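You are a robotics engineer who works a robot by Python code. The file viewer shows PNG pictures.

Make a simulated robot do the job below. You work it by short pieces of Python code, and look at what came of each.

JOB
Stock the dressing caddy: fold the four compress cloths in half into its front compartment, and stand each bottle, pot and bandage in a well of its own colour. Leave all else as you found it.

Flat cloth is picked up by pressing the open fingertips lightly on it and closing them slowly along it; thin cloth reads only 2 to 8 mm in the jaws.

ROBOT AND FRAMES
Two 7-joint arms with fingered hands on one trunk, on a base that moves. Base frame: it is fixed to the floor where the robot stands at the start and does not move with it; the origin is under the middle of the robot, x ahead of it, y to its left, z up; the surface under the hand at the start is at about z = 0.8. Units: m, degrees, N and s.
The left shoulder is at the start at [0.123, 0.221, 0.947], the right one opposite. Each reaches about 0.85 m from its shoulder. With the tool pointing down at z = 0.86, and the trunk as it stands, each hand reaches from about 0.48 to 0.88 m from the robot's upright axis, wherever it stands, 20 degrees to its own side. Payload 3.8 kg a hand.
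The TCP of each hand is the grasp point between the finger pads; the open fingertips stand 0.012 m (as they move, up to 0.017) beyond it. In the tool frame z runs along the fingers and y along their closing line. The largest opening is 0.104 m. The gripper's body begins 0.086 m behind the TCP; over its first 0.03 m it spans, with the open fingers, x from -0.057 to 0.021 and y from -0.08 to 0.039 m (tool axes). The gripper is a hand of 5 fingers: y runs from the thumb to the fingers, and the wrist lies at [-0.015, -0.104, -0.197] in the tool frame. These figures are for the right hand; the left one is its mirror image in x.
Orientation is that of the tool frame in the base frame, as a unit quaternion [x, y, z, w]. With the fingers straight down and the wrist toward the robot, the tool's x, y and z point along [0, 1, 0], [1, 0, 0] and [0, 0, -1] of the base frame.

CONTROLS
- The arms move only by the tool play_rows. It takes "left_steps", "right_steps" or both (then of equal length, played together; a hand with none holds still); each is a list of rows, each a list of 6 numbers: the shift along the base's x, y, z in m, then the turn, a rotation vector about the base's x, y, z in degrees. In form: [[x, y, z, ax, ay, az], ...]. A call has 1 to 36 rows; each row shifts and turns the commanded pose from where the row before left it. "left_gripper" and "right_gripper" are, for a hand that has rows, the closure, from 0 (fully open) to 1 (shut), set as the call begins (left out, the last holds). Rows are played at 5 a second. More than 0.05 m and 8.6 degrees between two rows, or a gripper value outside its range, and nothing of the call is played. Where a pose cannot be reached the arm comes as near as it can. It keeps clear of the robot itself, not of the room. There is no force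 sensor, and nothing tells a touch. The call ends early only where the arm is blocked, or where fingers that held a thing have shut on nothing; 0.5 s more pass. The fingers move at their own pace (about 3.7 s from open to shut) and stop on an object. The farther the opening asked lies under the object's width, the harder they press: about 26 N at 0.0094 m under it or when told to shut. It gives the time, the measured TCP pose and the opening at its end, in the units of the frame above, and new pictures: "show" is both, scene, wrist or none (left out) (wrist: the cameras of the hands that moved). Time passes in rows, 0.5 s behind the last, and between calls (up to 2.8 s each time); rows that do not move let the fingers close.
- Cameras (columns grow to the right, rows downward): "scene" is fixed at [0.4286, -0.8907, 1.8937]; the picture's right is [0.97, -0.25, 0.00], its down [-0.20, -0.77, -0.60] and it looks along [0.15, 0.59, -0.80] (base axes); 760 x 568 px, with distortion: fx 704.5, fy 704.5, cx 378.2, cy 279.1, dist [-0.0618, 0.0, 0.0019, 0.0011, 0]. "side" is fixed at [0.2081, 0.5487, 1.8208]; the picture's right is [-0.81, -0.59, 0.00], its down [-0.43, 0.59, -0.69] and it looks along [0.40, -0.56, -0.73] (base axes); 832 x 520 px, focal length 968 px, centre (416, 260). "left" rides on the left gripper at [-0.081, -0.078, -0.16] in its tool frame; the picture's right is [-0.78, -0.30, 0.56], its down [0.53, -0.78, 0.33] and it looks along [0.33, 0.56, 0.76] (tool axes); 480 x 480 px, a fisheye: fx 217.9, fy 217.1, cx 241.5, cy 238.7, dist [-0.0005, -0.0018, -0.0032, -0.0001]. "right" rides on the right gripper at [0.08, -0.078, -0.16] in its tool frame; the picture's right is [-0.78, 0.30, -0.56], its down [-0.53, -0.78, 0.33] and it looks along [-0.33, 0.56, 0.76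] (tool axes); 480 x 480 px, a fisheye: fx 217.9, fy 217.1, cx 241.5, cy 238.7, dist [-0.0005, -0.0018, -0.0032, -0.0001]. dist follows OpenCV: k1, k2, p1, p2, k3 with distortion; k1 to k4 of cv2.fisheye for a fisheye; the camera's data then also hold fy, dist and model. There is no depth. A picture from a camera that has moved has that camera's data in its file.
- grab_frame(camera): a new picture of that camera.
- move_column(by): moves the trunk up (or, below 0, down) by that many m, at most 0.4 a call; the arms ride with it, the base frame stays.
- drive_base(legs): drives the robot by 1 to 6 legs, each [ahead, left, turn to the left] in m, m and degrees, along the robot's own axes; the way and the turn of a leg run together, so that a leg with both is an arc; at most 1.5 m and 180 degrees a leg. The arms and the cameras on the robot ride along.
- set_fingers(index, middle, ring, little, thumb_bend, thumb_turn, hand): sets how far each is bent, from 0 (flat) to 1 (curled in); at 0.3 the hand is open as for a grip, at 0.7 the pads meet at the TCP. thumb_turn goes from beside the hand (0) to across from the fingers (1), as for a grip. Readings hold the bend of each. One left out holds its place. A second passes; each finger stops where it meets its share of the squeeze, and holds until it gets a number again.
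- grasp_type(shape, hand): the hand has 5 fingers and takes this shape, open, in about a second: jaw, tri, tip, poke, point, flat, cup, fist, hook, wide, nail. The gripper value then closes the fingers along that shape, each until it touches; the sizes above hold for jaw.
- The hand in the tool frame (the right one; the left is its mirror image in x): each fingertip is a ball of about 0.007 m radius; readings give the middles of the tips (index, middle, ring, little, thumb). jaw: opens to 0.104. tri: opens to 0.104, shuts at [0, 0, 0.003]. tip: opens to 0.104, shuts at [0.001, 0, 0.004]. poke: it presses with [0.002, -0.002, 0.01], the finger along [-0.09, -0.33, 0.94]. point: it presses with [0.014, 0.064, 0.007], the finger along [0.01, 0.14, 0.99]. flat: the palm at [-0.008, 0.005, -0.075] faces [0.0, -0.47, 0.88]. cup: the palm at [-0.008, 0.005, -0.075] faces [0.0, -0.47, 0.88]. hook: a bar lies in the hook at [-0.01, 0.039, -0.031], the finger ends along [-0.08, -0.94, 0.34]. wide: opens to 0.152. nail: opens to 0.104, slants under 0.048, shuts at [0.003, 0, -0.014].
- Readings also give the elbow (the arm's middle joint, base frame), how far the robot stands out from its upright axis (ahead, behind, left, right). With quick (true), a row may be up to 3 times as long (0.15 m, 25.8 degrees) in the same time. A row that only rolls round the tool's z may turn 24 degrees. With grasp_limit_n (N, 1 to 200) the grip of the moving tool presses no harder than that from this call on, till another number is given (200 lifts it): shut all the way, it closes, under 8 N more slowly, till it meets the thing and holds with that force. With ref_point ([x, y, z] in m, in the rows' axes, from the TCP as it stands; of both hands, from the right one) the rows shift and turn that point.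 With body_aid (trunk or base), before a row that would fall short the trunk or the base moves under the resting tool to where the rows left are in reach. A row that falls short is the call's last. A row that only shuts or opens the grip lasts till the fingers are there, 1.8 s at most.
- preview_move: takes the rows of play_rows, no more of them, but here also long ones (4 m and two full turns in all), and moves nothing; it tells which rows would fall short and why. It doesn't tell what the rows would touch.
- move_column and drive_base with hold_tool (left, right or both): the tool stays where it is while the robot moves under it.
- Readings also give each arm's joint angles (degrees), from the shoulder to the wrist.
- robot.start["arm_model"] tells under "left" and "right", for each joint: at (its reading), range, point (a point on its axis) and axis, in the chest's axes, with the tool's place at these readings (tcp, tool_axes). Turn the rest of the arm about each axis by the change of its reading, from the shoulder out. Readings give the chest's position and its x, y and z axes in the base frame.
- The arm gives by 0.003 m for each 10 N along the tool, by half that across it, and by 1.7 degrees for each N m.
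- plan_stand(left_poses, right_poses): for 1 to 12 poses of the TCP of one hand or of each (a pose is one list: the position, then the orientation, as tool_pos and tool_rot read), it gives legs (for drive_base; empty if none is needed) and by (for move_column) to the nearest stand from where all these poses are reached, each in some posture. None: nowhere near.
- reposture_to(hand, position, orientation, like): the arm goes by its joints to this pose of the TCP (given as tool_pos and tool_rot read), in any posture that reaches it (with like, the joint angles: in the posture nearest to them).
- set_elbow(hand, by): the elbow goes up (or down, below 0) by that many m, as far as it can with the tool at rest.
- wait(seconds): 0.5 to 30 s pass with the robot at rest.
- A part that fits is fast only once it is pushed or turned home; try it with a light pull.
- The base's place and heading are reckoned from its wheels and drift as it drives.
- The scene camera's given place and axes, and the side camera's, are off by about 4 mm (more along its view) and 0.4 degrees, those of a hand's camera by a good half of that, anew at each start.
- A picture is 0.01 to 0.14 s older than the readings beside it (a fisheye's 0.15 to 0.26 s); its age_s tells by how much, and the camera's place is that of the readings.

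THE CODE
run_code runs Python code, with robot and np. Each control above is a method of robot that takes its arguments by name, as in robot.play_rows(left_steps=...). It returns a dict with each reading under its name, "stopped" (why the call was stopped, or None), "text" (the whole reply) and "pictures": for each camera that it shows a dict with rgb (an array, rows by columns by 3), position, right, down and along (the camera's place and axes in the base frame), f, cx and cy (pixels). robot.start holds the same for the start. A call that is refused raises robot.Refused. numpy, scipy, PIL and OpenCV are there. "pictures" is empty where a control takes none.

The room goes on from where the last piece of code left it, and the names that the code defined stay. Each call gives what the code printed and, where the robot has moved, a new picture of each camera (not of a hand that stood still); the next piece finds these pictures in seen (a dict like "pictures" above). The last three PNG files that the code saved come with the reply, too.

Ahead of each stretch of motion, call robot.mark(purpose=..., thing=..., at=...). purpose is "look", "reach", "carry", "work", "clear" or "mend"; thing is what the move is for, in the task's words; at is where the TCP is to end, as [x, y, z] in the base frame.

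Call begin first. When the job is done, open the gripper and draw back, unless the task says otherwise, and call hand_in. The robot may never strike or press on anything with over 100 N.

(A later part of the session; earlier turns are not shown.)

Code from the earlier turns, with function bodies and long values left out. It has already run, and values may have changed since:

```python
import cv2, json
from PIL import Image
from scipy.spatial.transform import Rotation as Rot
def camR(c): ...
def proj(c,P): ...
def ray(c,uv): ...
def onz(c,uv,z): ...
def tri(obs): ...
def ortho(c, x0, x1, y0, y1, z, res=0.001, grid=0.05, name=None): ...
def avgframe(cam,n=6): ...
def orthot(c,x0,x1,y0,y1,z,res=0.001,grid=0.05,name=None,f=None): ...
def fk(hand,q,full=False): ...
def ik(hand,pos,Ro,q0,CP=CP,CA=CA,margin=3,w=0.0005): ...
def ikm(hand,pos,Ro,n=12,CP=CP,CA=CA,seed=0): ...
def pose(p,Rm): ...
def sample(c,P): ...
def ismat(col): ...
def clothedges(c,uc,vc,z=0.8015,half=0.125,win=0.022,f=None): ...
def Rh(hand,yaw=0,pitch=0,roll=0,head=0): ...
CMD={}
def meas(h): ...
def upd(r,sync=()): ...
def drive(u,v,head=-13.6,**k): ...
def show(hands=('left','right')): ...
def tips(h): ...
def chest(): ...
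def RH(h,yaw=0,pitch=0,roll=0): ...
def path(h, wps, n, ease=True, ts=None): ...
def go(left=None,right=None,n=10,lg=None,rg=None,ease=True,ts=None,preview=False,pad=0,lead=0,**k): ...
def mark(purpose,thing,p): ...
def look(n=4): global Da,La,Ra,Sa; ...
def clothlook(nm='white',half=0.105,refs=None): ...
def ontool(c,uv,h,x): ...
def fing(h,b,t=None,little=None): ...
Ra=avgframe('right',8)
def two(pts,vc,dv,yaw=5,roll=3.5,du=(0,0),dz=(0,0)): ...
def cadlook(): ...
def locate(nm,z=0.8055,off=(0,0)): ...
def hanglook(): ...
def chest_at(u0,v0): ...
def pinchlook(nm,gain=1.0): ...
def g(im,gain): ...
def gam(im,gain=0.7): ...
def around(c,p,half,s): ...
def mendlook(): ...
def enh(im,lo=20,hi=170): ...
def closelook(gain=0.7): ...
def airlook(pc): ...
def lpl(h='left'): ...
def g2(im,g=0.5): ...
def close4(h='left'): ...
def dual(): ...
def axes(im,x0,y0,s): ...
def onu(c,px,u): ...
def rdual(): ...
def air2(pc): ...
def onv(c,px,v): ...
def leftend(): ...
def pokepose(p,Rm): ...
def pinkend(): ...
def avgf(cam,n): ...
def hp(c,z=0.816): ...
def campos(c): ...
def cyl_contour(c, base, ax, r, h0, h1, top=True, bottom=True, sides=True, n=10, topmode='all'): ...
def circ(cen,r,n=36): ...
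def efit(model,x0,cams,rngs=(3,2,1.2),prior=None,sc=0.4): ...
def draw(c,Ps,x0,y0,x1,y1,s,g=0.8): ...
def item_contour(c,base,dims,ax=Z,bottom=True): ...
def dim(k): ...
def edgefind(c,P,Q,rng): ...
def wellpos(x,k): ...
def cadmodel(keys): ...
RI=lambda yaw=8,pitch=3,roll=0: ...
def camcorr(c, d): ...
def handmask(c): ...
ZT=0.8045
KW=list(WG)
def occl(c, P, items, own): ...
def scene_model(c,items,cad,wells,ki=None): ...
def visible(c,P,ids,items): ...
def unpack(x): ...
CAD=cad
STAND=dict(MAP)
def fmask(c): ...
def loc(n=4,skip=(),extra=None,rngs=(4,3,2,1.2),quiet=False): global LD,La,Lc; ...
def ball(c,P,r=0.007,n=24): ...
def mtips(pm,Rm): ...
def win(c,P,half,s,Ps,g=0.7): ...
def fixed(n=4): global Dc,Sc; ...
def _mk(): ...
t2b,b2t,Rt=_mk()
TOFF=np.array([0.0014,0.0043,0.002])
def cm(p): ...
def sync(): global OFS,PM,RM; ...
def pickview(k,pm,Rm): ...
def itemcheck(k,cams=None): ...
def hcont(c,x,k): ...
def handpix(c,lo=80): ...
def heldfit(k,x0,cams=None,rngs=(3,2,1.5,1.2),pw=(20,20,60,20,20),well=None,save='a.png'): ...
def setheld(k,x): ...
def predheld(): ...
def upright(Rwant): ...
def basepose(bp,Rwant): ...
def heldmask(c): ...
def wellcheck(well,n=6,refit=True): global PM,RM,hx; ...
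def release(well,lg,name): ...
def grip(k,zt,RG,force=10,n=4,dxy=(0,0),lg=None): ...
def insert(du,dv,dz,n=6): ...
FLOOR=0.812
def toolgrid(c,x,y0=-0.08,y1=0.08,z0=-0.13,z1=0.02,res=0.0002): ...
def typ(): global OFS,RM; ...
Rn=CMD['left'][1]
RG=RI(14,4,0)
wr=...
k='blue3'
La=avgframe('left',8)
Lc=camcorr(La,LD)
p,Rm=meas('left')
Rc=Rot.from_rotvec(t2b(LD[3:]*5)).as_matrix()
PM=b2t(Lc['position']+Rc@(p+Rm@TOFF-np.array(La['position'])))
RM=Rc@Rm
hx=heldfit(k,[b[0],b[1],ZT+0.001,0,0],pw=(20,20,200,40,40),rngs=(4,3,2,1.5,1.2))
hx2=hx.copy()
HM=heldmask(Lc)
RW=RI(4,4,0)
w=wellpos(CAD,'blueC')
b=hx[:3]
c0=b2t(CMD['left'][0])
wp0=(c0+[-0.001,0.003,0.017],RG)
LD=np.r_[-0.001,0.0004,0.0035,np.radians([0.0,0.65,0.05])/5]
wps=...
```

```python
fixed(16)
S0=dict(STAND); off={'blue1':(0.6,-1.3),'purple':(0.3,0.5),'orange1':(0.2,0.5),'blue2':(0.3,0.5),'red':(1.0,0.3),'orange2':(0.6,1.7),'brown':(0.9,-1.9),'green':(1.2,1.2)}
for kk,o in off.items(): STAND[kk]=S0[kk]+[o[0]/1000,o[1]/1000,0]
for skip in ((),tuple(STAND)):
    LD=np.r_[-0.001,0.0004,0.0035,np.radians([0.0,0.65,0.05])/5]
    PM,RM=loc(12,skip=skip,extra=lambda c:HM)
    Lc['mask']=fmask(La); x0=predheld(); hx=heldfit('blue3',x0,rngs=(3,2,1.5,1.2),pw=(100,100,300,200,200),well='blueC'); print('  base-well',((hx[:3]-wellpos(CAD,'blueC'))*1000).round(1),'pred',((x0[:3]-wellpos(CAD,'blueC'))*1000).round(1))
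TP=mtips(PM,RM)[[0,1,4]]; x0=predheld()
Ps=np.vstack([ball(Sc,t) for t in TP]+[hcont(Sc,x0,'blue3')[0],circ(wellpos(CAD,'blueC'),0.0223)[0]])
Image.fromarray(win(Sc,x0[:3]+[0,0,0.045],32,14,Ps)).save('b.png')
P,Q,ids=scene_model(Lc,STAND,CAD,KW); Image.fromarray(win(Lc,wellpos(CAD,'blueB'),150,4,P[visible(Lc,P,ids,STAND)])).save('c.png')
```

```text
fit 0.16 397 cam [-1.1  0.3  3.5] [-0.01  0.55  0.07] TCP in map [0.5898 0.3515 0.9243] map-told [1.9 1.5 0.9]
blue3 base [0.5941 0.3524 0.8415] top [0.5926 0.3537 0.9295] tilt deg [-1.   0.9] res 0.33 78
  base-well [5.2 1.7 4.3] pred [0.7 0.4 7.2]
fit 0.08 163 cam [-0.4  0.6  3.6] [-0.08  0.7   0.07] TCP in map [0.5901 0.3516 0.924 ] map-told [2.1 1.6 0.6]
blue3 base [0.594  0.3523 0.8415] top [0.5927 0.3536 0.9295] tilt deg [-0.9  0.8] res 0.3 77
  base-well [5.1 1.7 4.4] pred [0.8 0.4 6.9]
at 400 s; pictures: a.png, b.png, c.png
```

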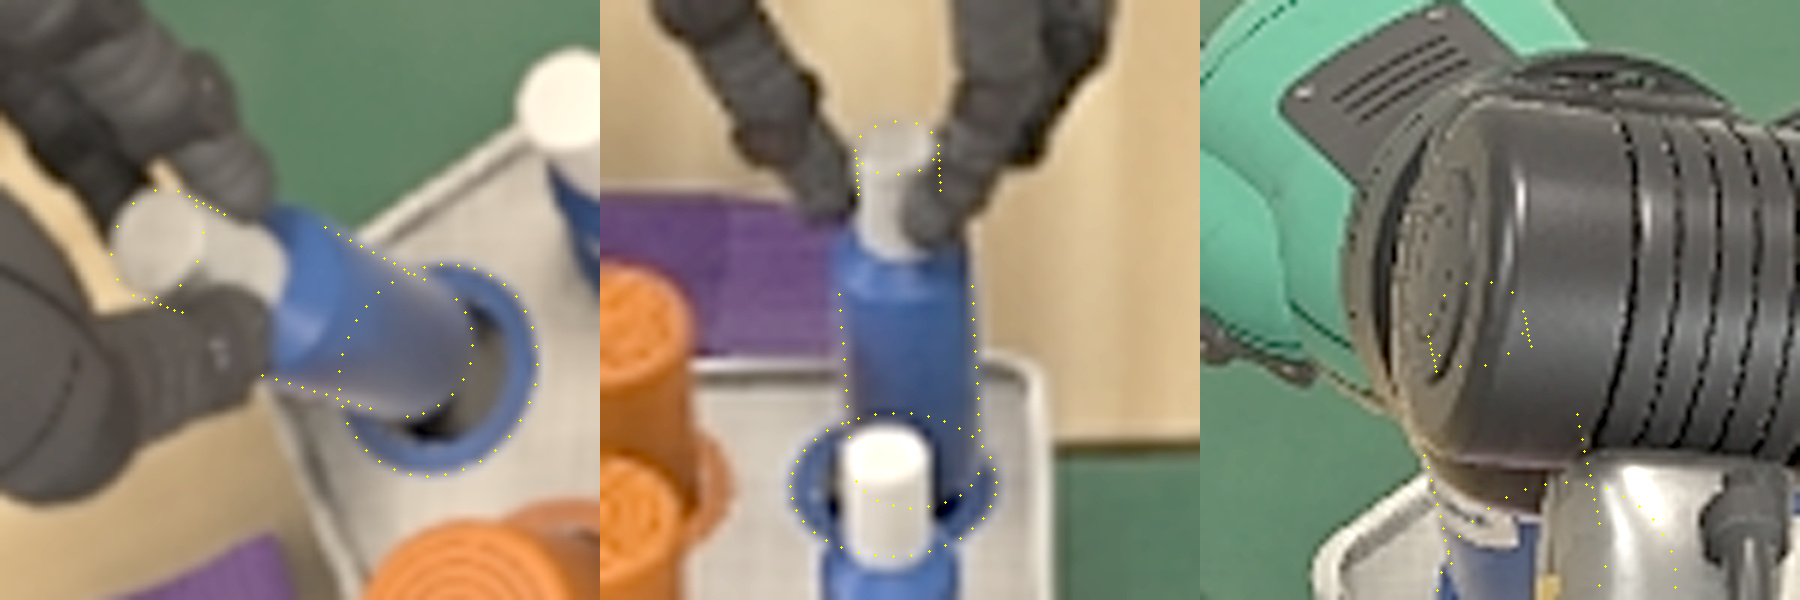

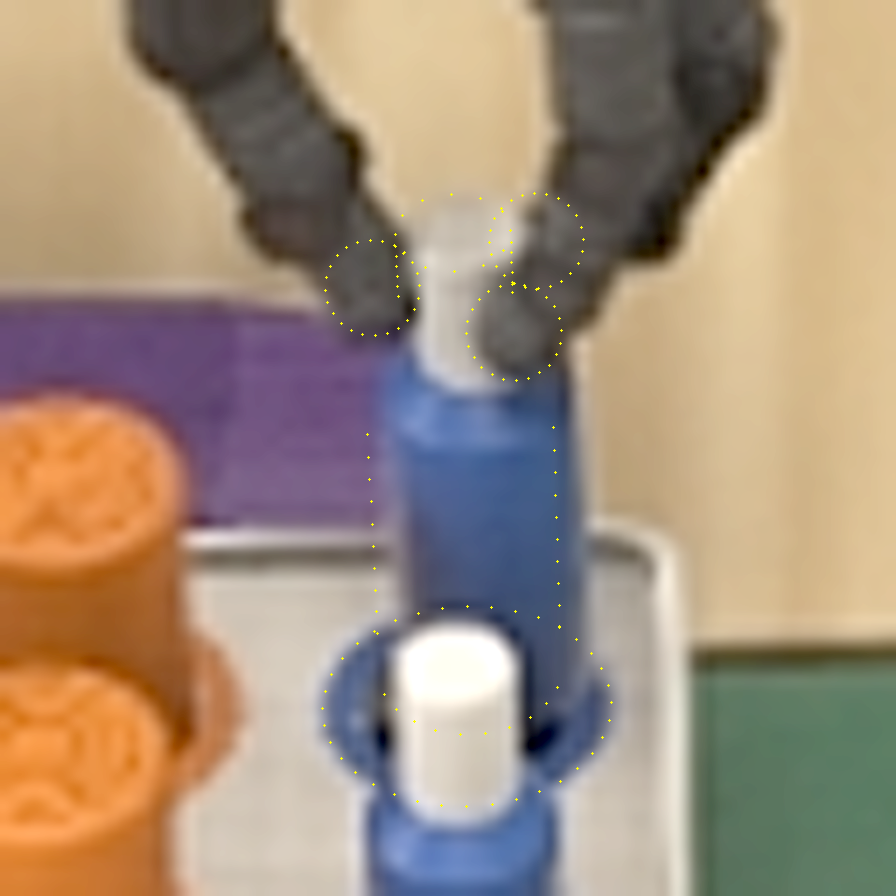

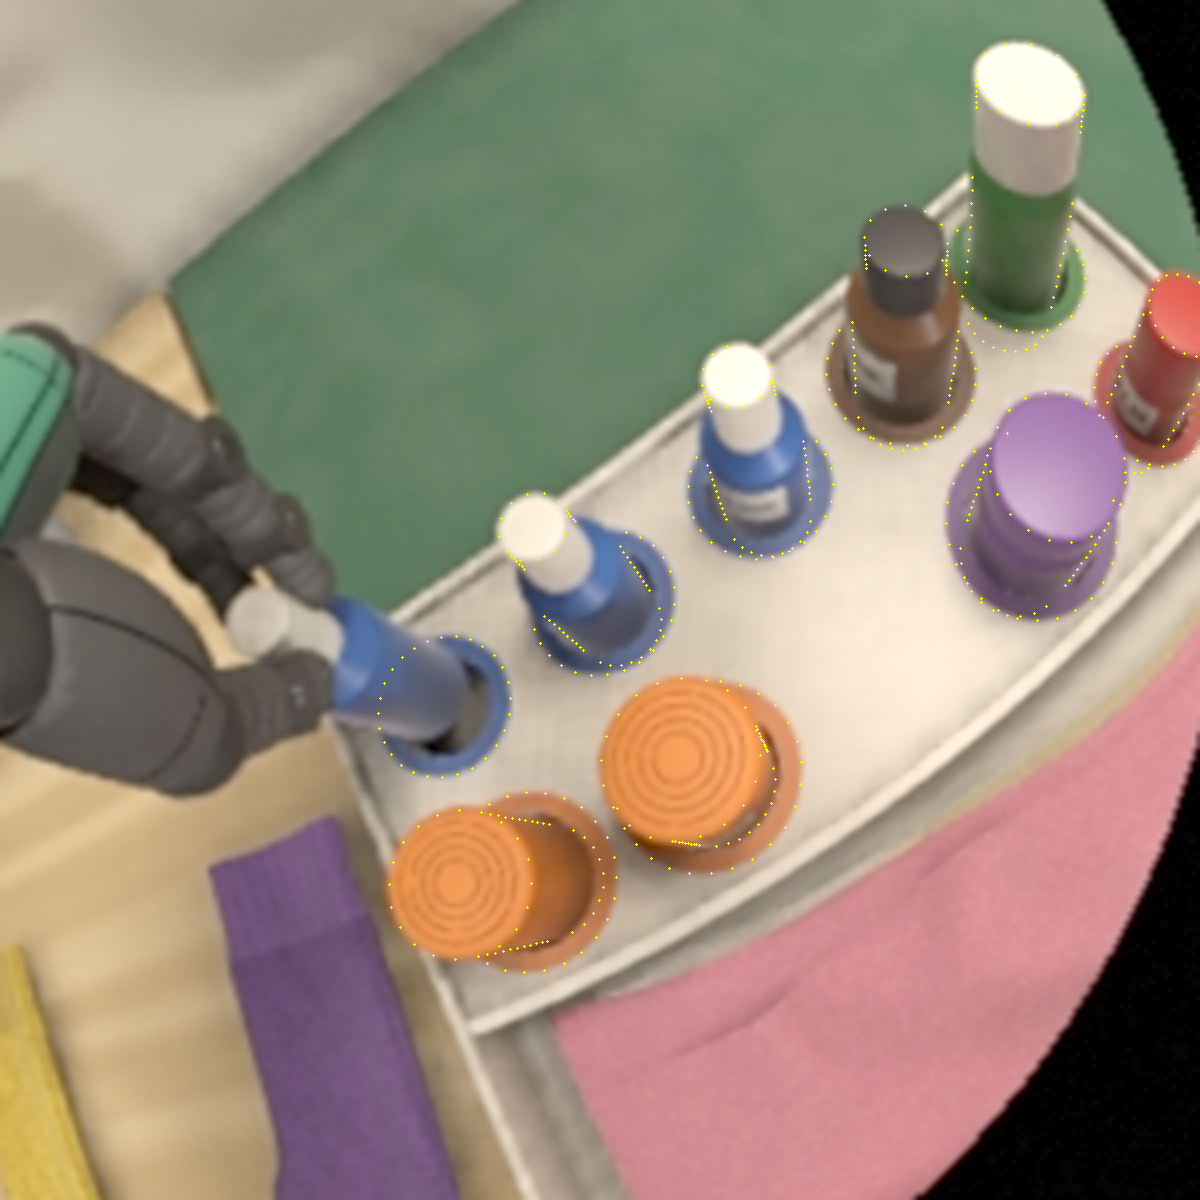

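```python
setheld('blue3',hx); c0=b2t(CMD['left'][0]); Rn=CMD['left'][1]
go(left=[(c0+[-0.0046,-0.0015,-0.002],Rn)],n=2,pad=1); show(('left',))
wellcheck('blueC',n=10,refit=False)
```

```text
left t-pos [0.5833 0.348  0.9208] err mm [ 0.5 -0.1 -0.9] rot err [ 0.07 -0.03 -0.15] w 0.0078 bend [0.68, 0.67, 1.0, 1.0, 0.67, 1.0] q [117.8, 75.2, -66.8, 116.7, 78.3, -80.5, 37.0]
fit 0.18 398 cam [1.3 1.1 4.9] [-0.02  0.63  0.07] TCP in map [0.5874 0.3503 0.9229] map-told [4.1 2.2 2.1]
blue3 base [0.59   0.3505 0.8427] top [0.5877 0.3512 0.9306] tilt deg [-1.4  0.4] res 0.34 70
  vs carried pose mm [-1.7 -0.6  2.2] deg [-0.3 -0.3] | base-well mm [ 1.1 -0.1  5.5]
at 401 s; pictures: scene, left, side, a.png
```

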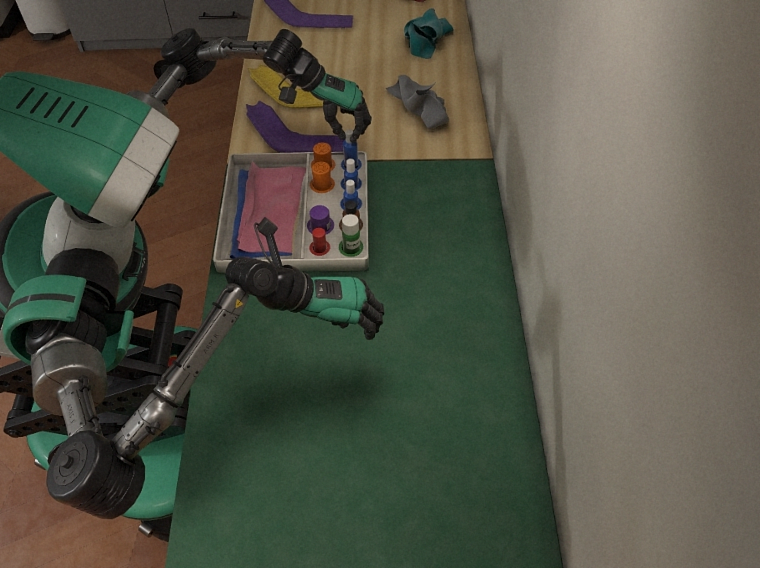

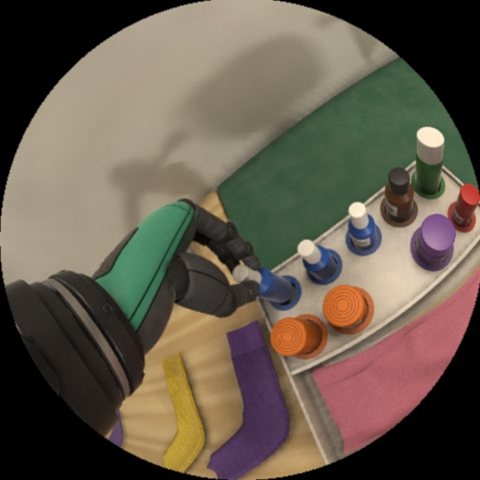

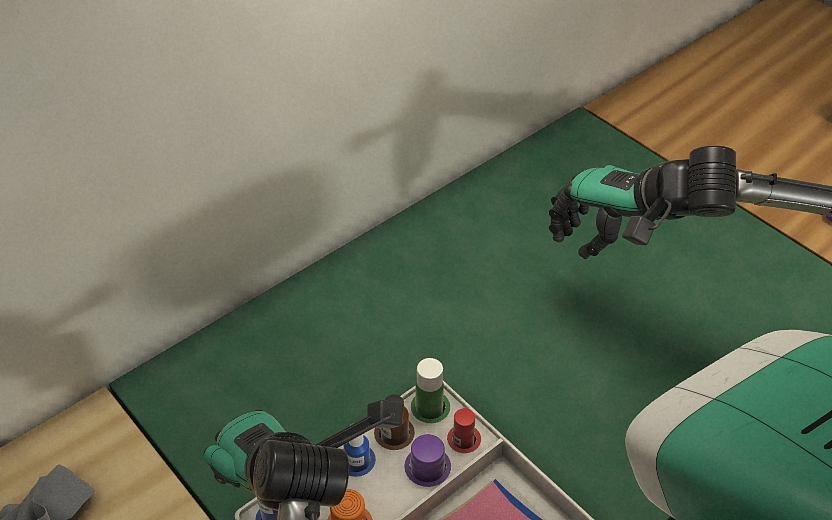

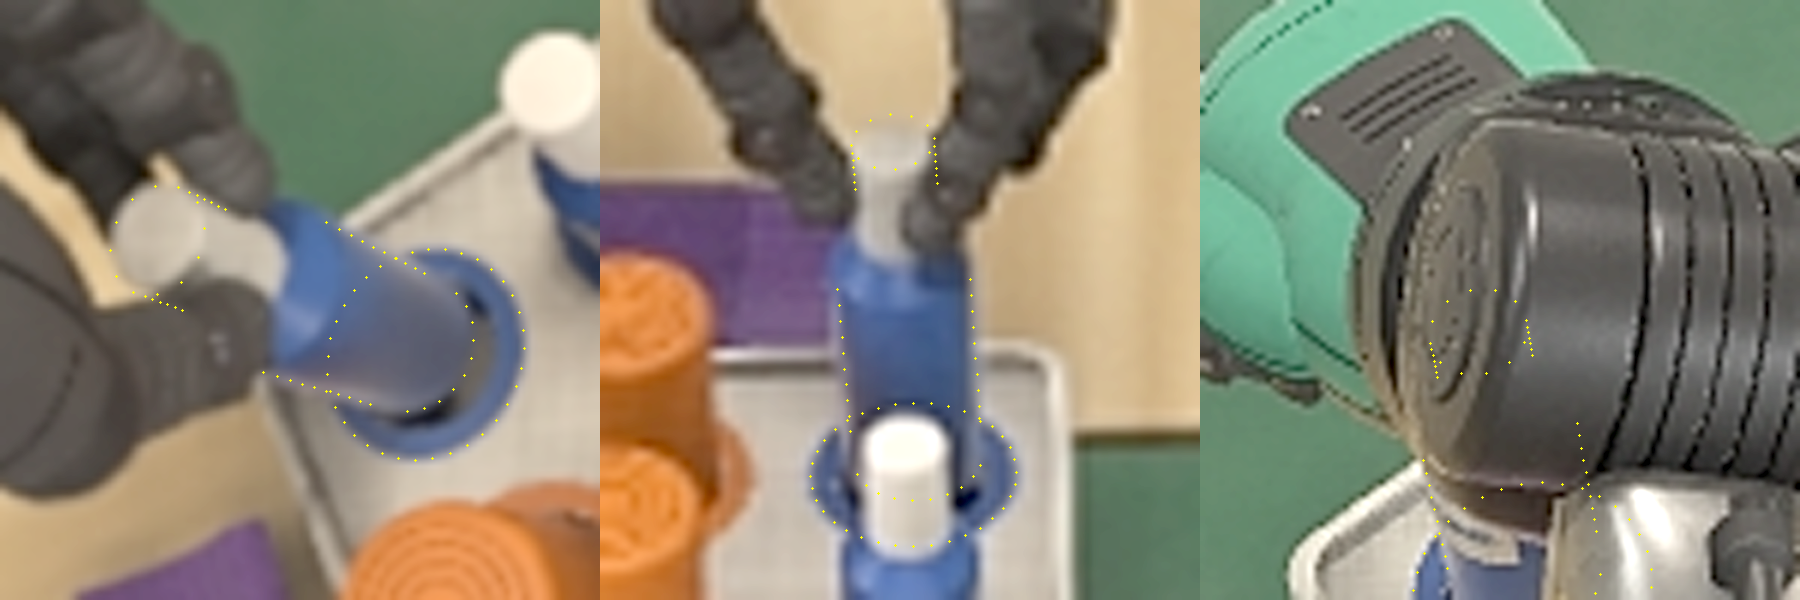

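```python
insert(0.0003,0.0002,0.030)
wellcheck('blueC',n=6,refit=False); print(mtips(PM,RM).round(4))
```

```text
left t-pos [0.5837 0.3483 0.8921] err mm [0.6 0.  0.4] rot err [-0.01 -0.12  0.  ] w 0.0078 bend [0.68, 0.67, 1.0, 1.0, 0.67, 1.0] q [114.3, 77.3, -68.0, 119.2, 75.9, -76.5, 38.2]
fit 0.19 371 cam [-0.6  1.   6. ] [-0.16  0.61 -0.05] TCP in map [0.586  0.3499 0.8952] map-told [2.3 1.6 3.1]
blue3 base [0.5884 0.3508 0.8116] top [0.5878 0.3523 0.8996] tilt deg [-0.4  0.9] res 0.25 73
  vs carried pose mm [-2.   0.4 -1.1] deg [0.8 0. ] | base-well mm [ -0.4   0.2 -25.5]
[[0.5945 0.3399 0.8922]
 [0.5979 0.3585 0.8936]
 [0.5783 0.3764 0.9595]
 [0.5778 0.3877 0.9658]
 [0.5736 0.3512 0.8913]]
at 402 s; pictures: scene, left, side, a.png
```

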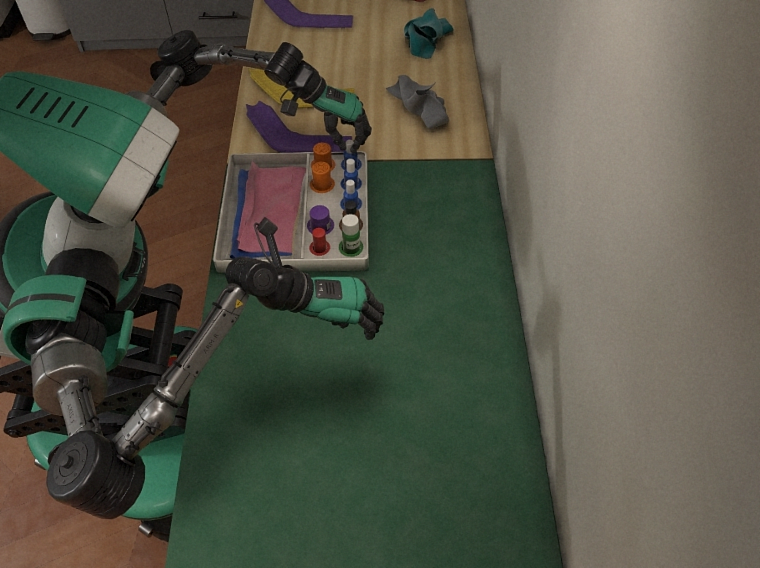

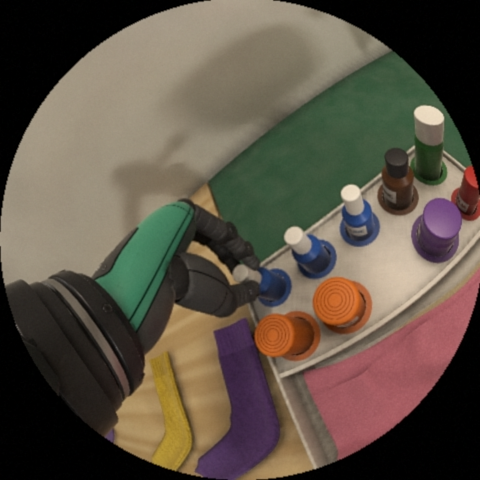

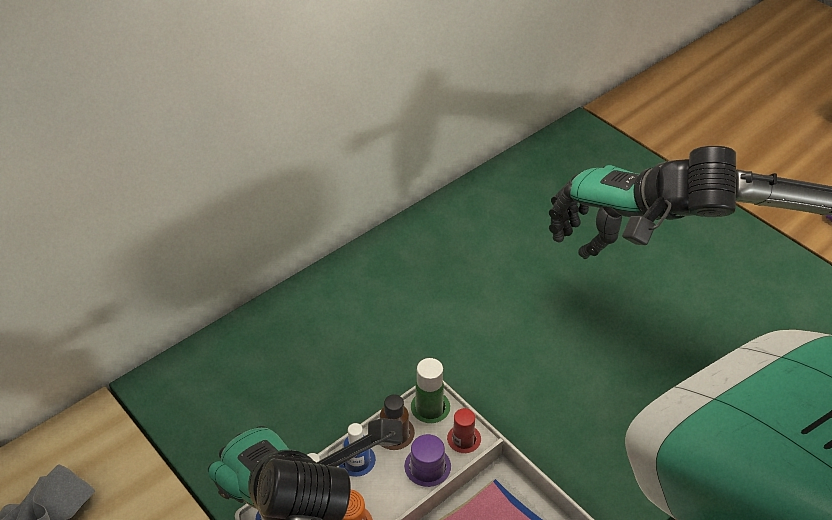

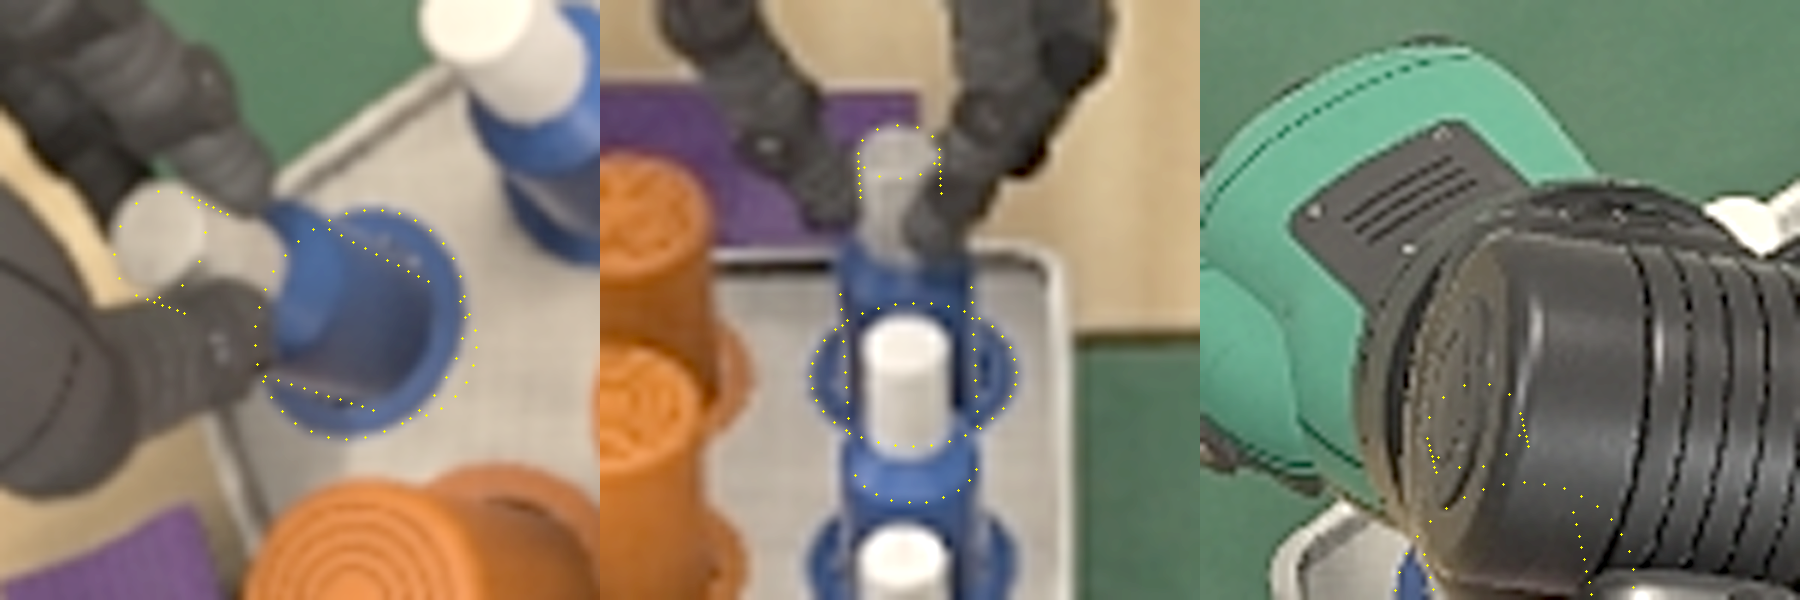

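```python
release('blueC',0.72,'blue bottle')
c0=b2t(CMD['left'][0]); Rn=CMD['left'][1]; RE=RI(10,6,0)
wl=[(c0+[0,0,0.04],Rn),(c0+[-0.015,0.015,0.085],Rn),([0.53,0.40,1.01],RE)]
mark('clear','dressing caddy',wl[-1][0])
rr=b2t(CMD['right'][0])
go(left=wl,right=[(rr,CMD['right'][1])],n=11,pad=4,lg=0.0,rg=0.0,ts=[3,6,11])
show(); fixed(16); look(10)
Image.fromarray(np.hstack([win(Sc,[0.50,0.235,0.84],95,5,np.zeros((1,3)))[:950,:950]])).save('a.png')
Image.fromarray(cv2.resize((255*np.clip(La['rgb']/210,0,1)**0.85).astype(np.uint8),(1200,1200),interpolation=cv2.INTER_CUBIC)).save('b.png')
Image.fromarray(cv2.resize((255*np.clip(Ra['rgb']/210,0,1)**0.85).astype(np.uint8),(1200,1200),interpolation=cv2.INTER_CUBIC)).save('c.png')
```

```text
released w 0.0293
Traceback (most recent call last):
  File "code169", line 6, in <module>
    go(left=wl,right=[(rr,CMD['right'][1])],n=11,pad=4,lg=0.0,rg=0.0,ts=[3,6,11])
    ~~^^^^^^^^^^^^^^^^^^^^^^^^^^^^^^^^^^^^^^^^^^^^^^^^^^^^^^^^^^^^^^^^^^^^^^^^^^^
  File "code10", line 21, in go
    rows,ends[h]=path(h,w,n,ease,ts); rows=[[0.]*6]*lead+rows+[[0.]*6]*pad; args[h+'_steps']=rows
                 ~~~~^^^^^^^^^^^^^^^
  File "code10", line 14, in path
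    Pp=PchipInterpolator(s,Ps)(x); Rr=[Rot.from_rotvec(a).as_matrix()@R0_ for a in PchipInterpolator(s,rv)(x)]
       ~~~~~~~~~~~~~~~~~^^^^^^
ValueError: The length of `y` along `axis`=0 doesn't match the length of `x`
at 404 s; pictures: scene, left, side
```

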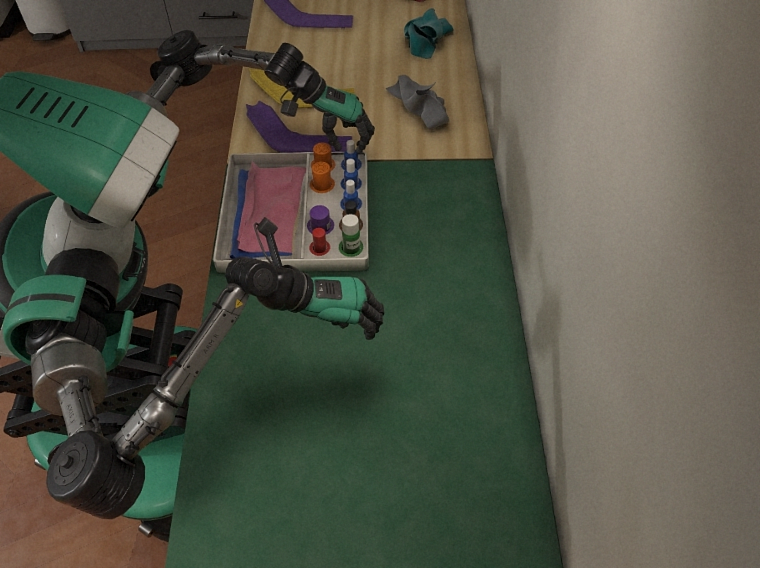

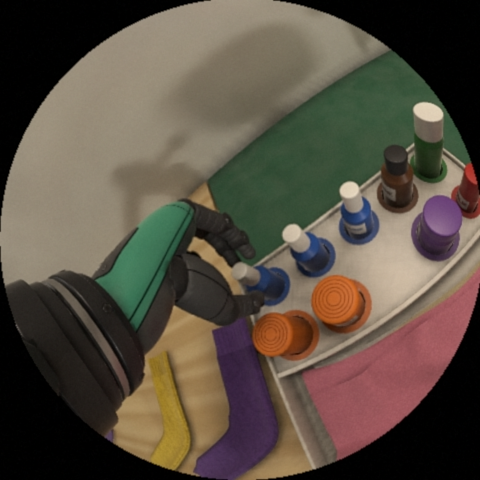

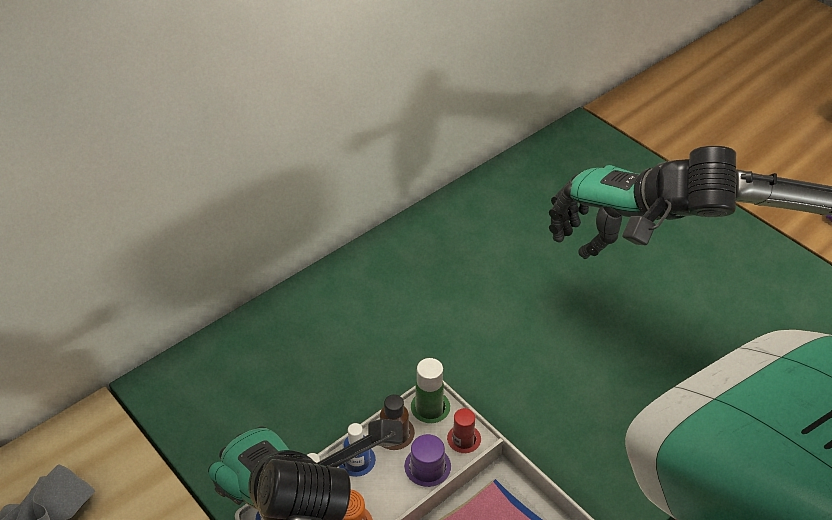

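```python
mark('clear','dressing caddy',wl[-1][0])
go(left=wl,right=[(rr,CMD['right'][1])]*3,n=11,pad=4,lg=0.0,rg=0.0,ts=[3,6,11])
show(); fixed(16); look(10)
Image.fromarray(np.hstack([win(Sc,np.array([0.50,0.235,0.84]),95,5,np.array([[0.5,0.235,0.84]]))[:950,:950]])).save('a.png')
Image.fromarray(cv2.resize((255*np.clip(La['rgb']/210,0,1)**0.85).astype(np.uint8),(1200,1200),interpolation=cv2.INTER_CUBIC)).save('b.png')
Image.fromarray(cv2.resize((255*np.clip(Ra['rgb']/210,0,1)**0.85).astype(np.uint8),(1200,1200),interpolation=cv2.INTER_CUBIC)).save('c.png')
```

```text
left t-pos [0.5303 0.4003 1.0094] err mm [ 0.3  0.3 -0.6] rot err [0.08 0.04 0.16] w 0.0977 bend [0.3, 0.3, 0.95, 0.96, 0.33, 0.98] q [126.8, 80.9, -59.8, 111.2, 92.5, -89.5, 21.5]
right t-pos [ 0.5975 -0.1295  0.9539] err mm [-0.6  0.1  0.4] rot err [0. 0. 0.] w 0.1032 bend [0.3, 0.3, 0.3, 0.3, 0.3, 0.97] q [142.0, 66.9, -90.1, 119.1, 78.4, -71.8, 50.9]
at 414 s; pictures: scene, right, left, side, a.png, b.png, c.png
```

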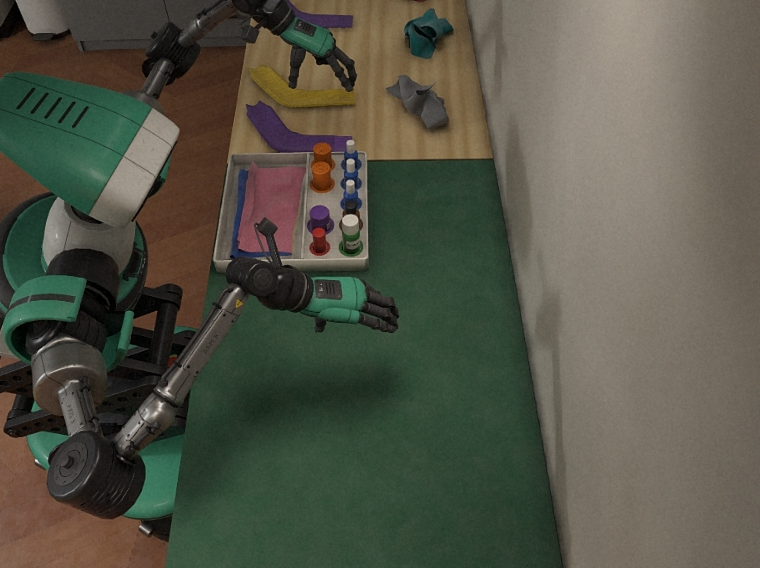

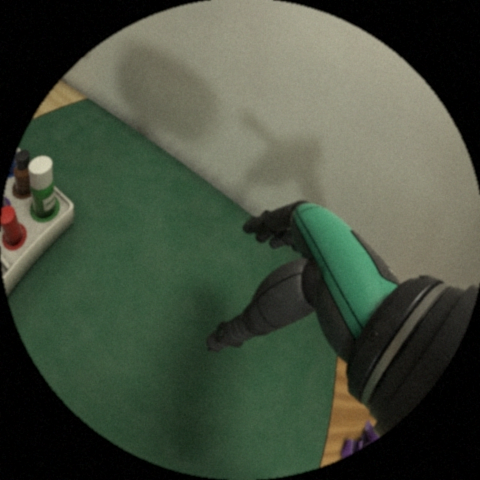

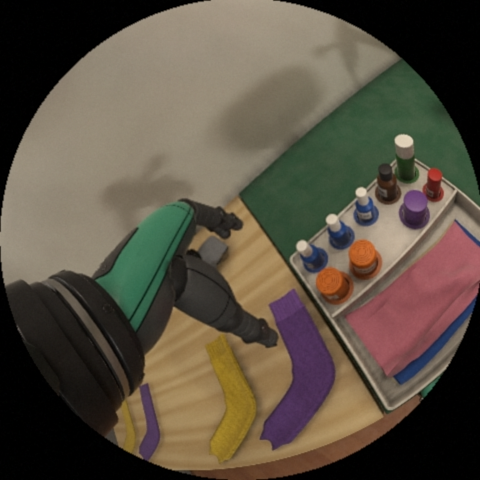

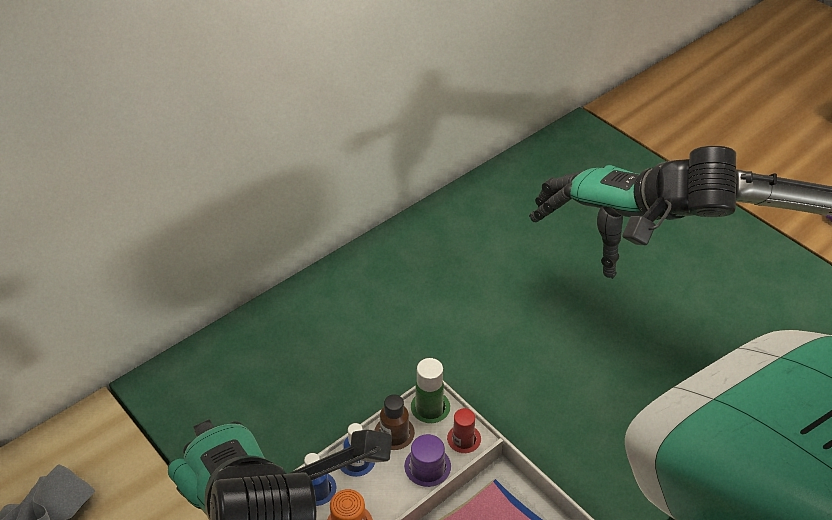

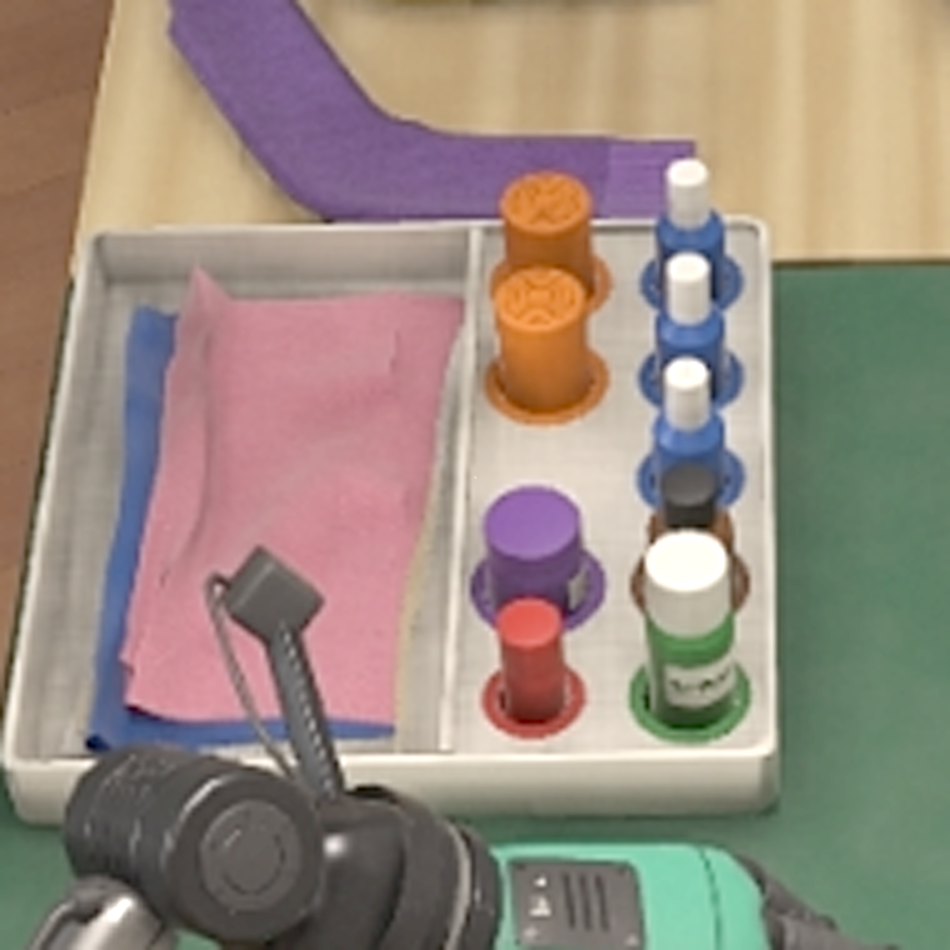

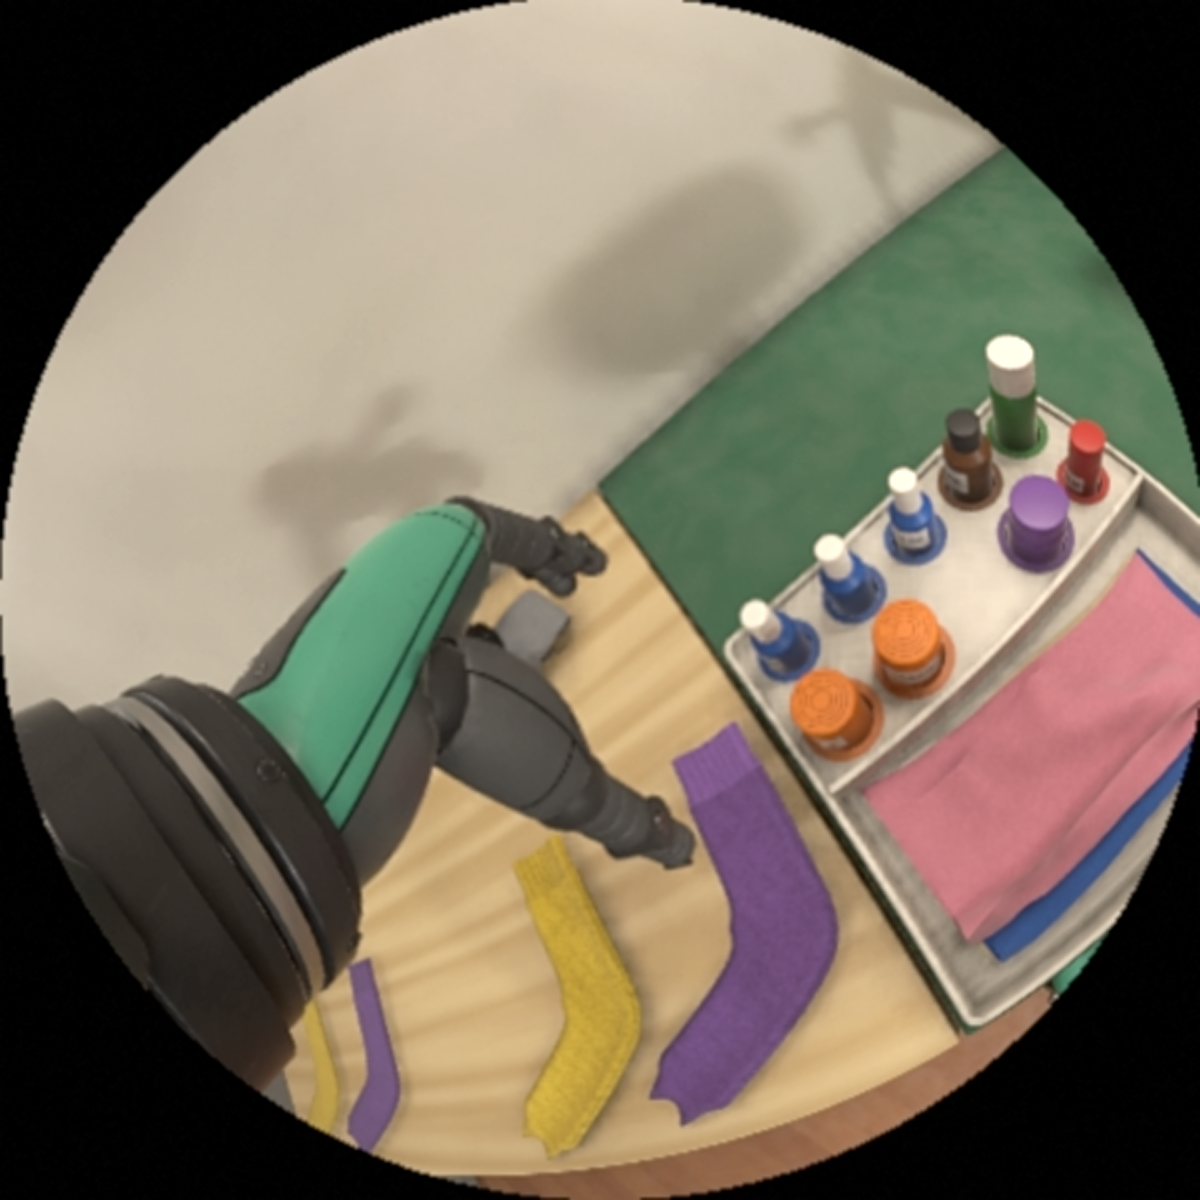

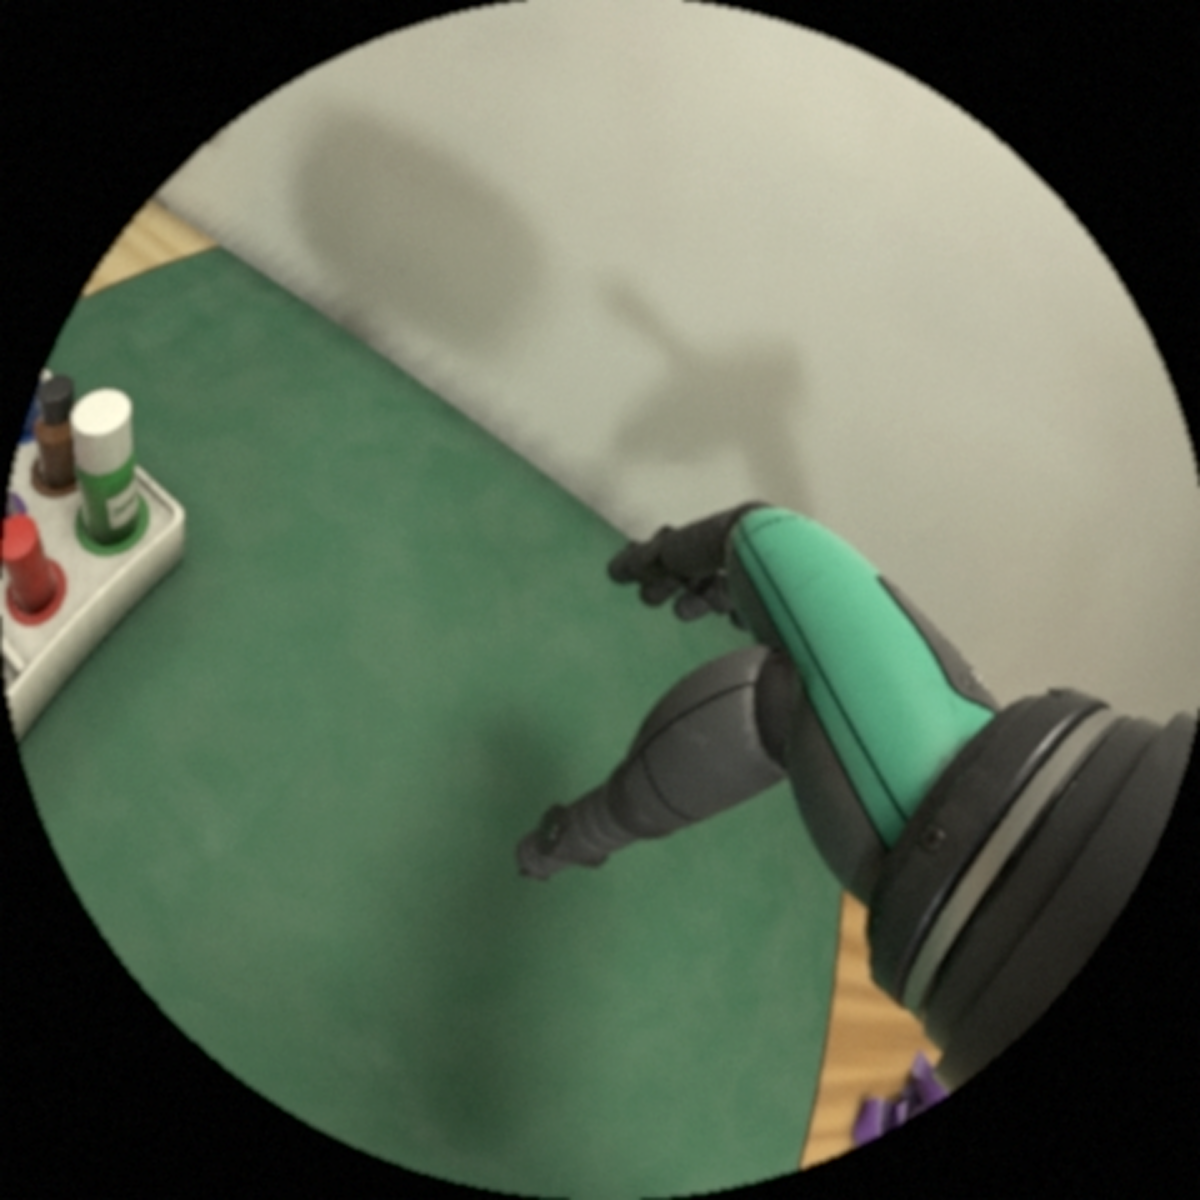

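```python
LD=np.r_[-0.001,0.0004,0.0035,np.radians([0.0,0.65,0.05])/5]
PM,RM=loc(10); fixed(12)
WL={'blue1':'blueA','blue2':'blueB','blue3':'blueC','purple':'purple','orange1':'orangeA','orange2':'orangeB','red':'red','brown':'brown','green':'green'}
for kk,wn in WL.items():
    x0=STAND[kk].copy()
    x,e,n=efit(lambda x,c:item_contour(c,x,dim(kk)),x0,[Lc,Sc],rngs=(2,1.5,1.2),prior=lambda x:(x-x0)*30)
    print(kk,'off well mm',((x[:2]-wellpos(CAD,wn)[:2])*1000).round(1),'base z',round(x[2],4),'res',round(e,2))
g=lambda im:(255*np.clip(im/220,0,1)**0.85).astype(np.uint8)
p0=robot.start['pictures']
Image.fromarray(np.hstack([g(p0['scene']['rgb'].astype(float)),g(Sc['rgb'].astype(float))])).save('a.png')
Image.fromarray(np.hstack([g(p0['side']['rgb'].astype(float)),g(Dc['rgb'].astype(float))])).save('b.png')
```

```text
fit 0.2 464 cam [-0.3  1.   4.6] [0.03 0.62 0.06] TCP in map [0.533  0.4021 1.0113] map-told [2.6 1.8 1.9]
blue1 off well mm [ 0.5 -1.1] base z 0.8115 res 0.34
blue2 off well mm [0.7 0.9] base z 0.8116 res 0.16
blue3 off well mm [ 0.  -0.1] base z 0.812 res 0.22
purple off well mm [-0.   0.1] base z 0.8118 res 0.26
orange1 off well mm [0.2 1.2] base z 0.8119 res 0.28
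orange2 off well mm [0.6 1.2] base z 0.8124 res 0.23
red off well mm [1.  0.2] base z 0.8125 res 0.27
brown off well mm [ 0.5 -0.5] base z 0.8124 res 0.4
green off well mm [1.3 1. ] base z 0.812 res 0.22
at 419 s; pictures: a.png, b.png
```

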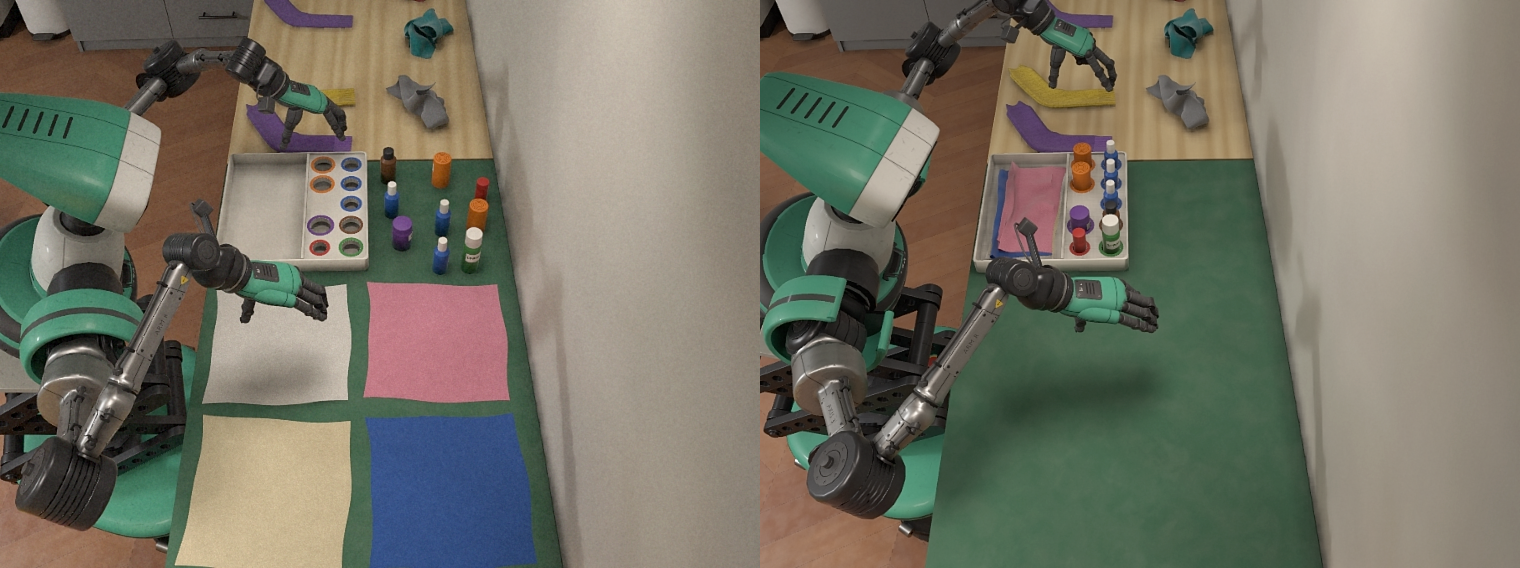

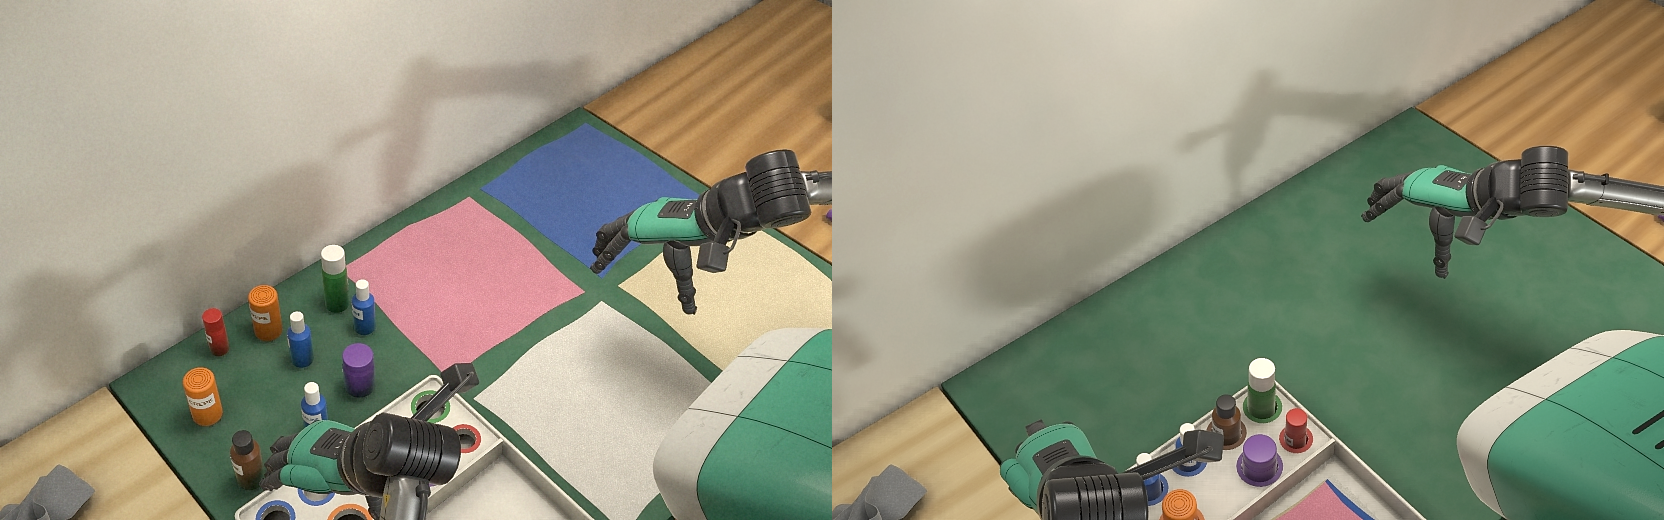

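Request:
hand_in()

```text
Handed in.
```

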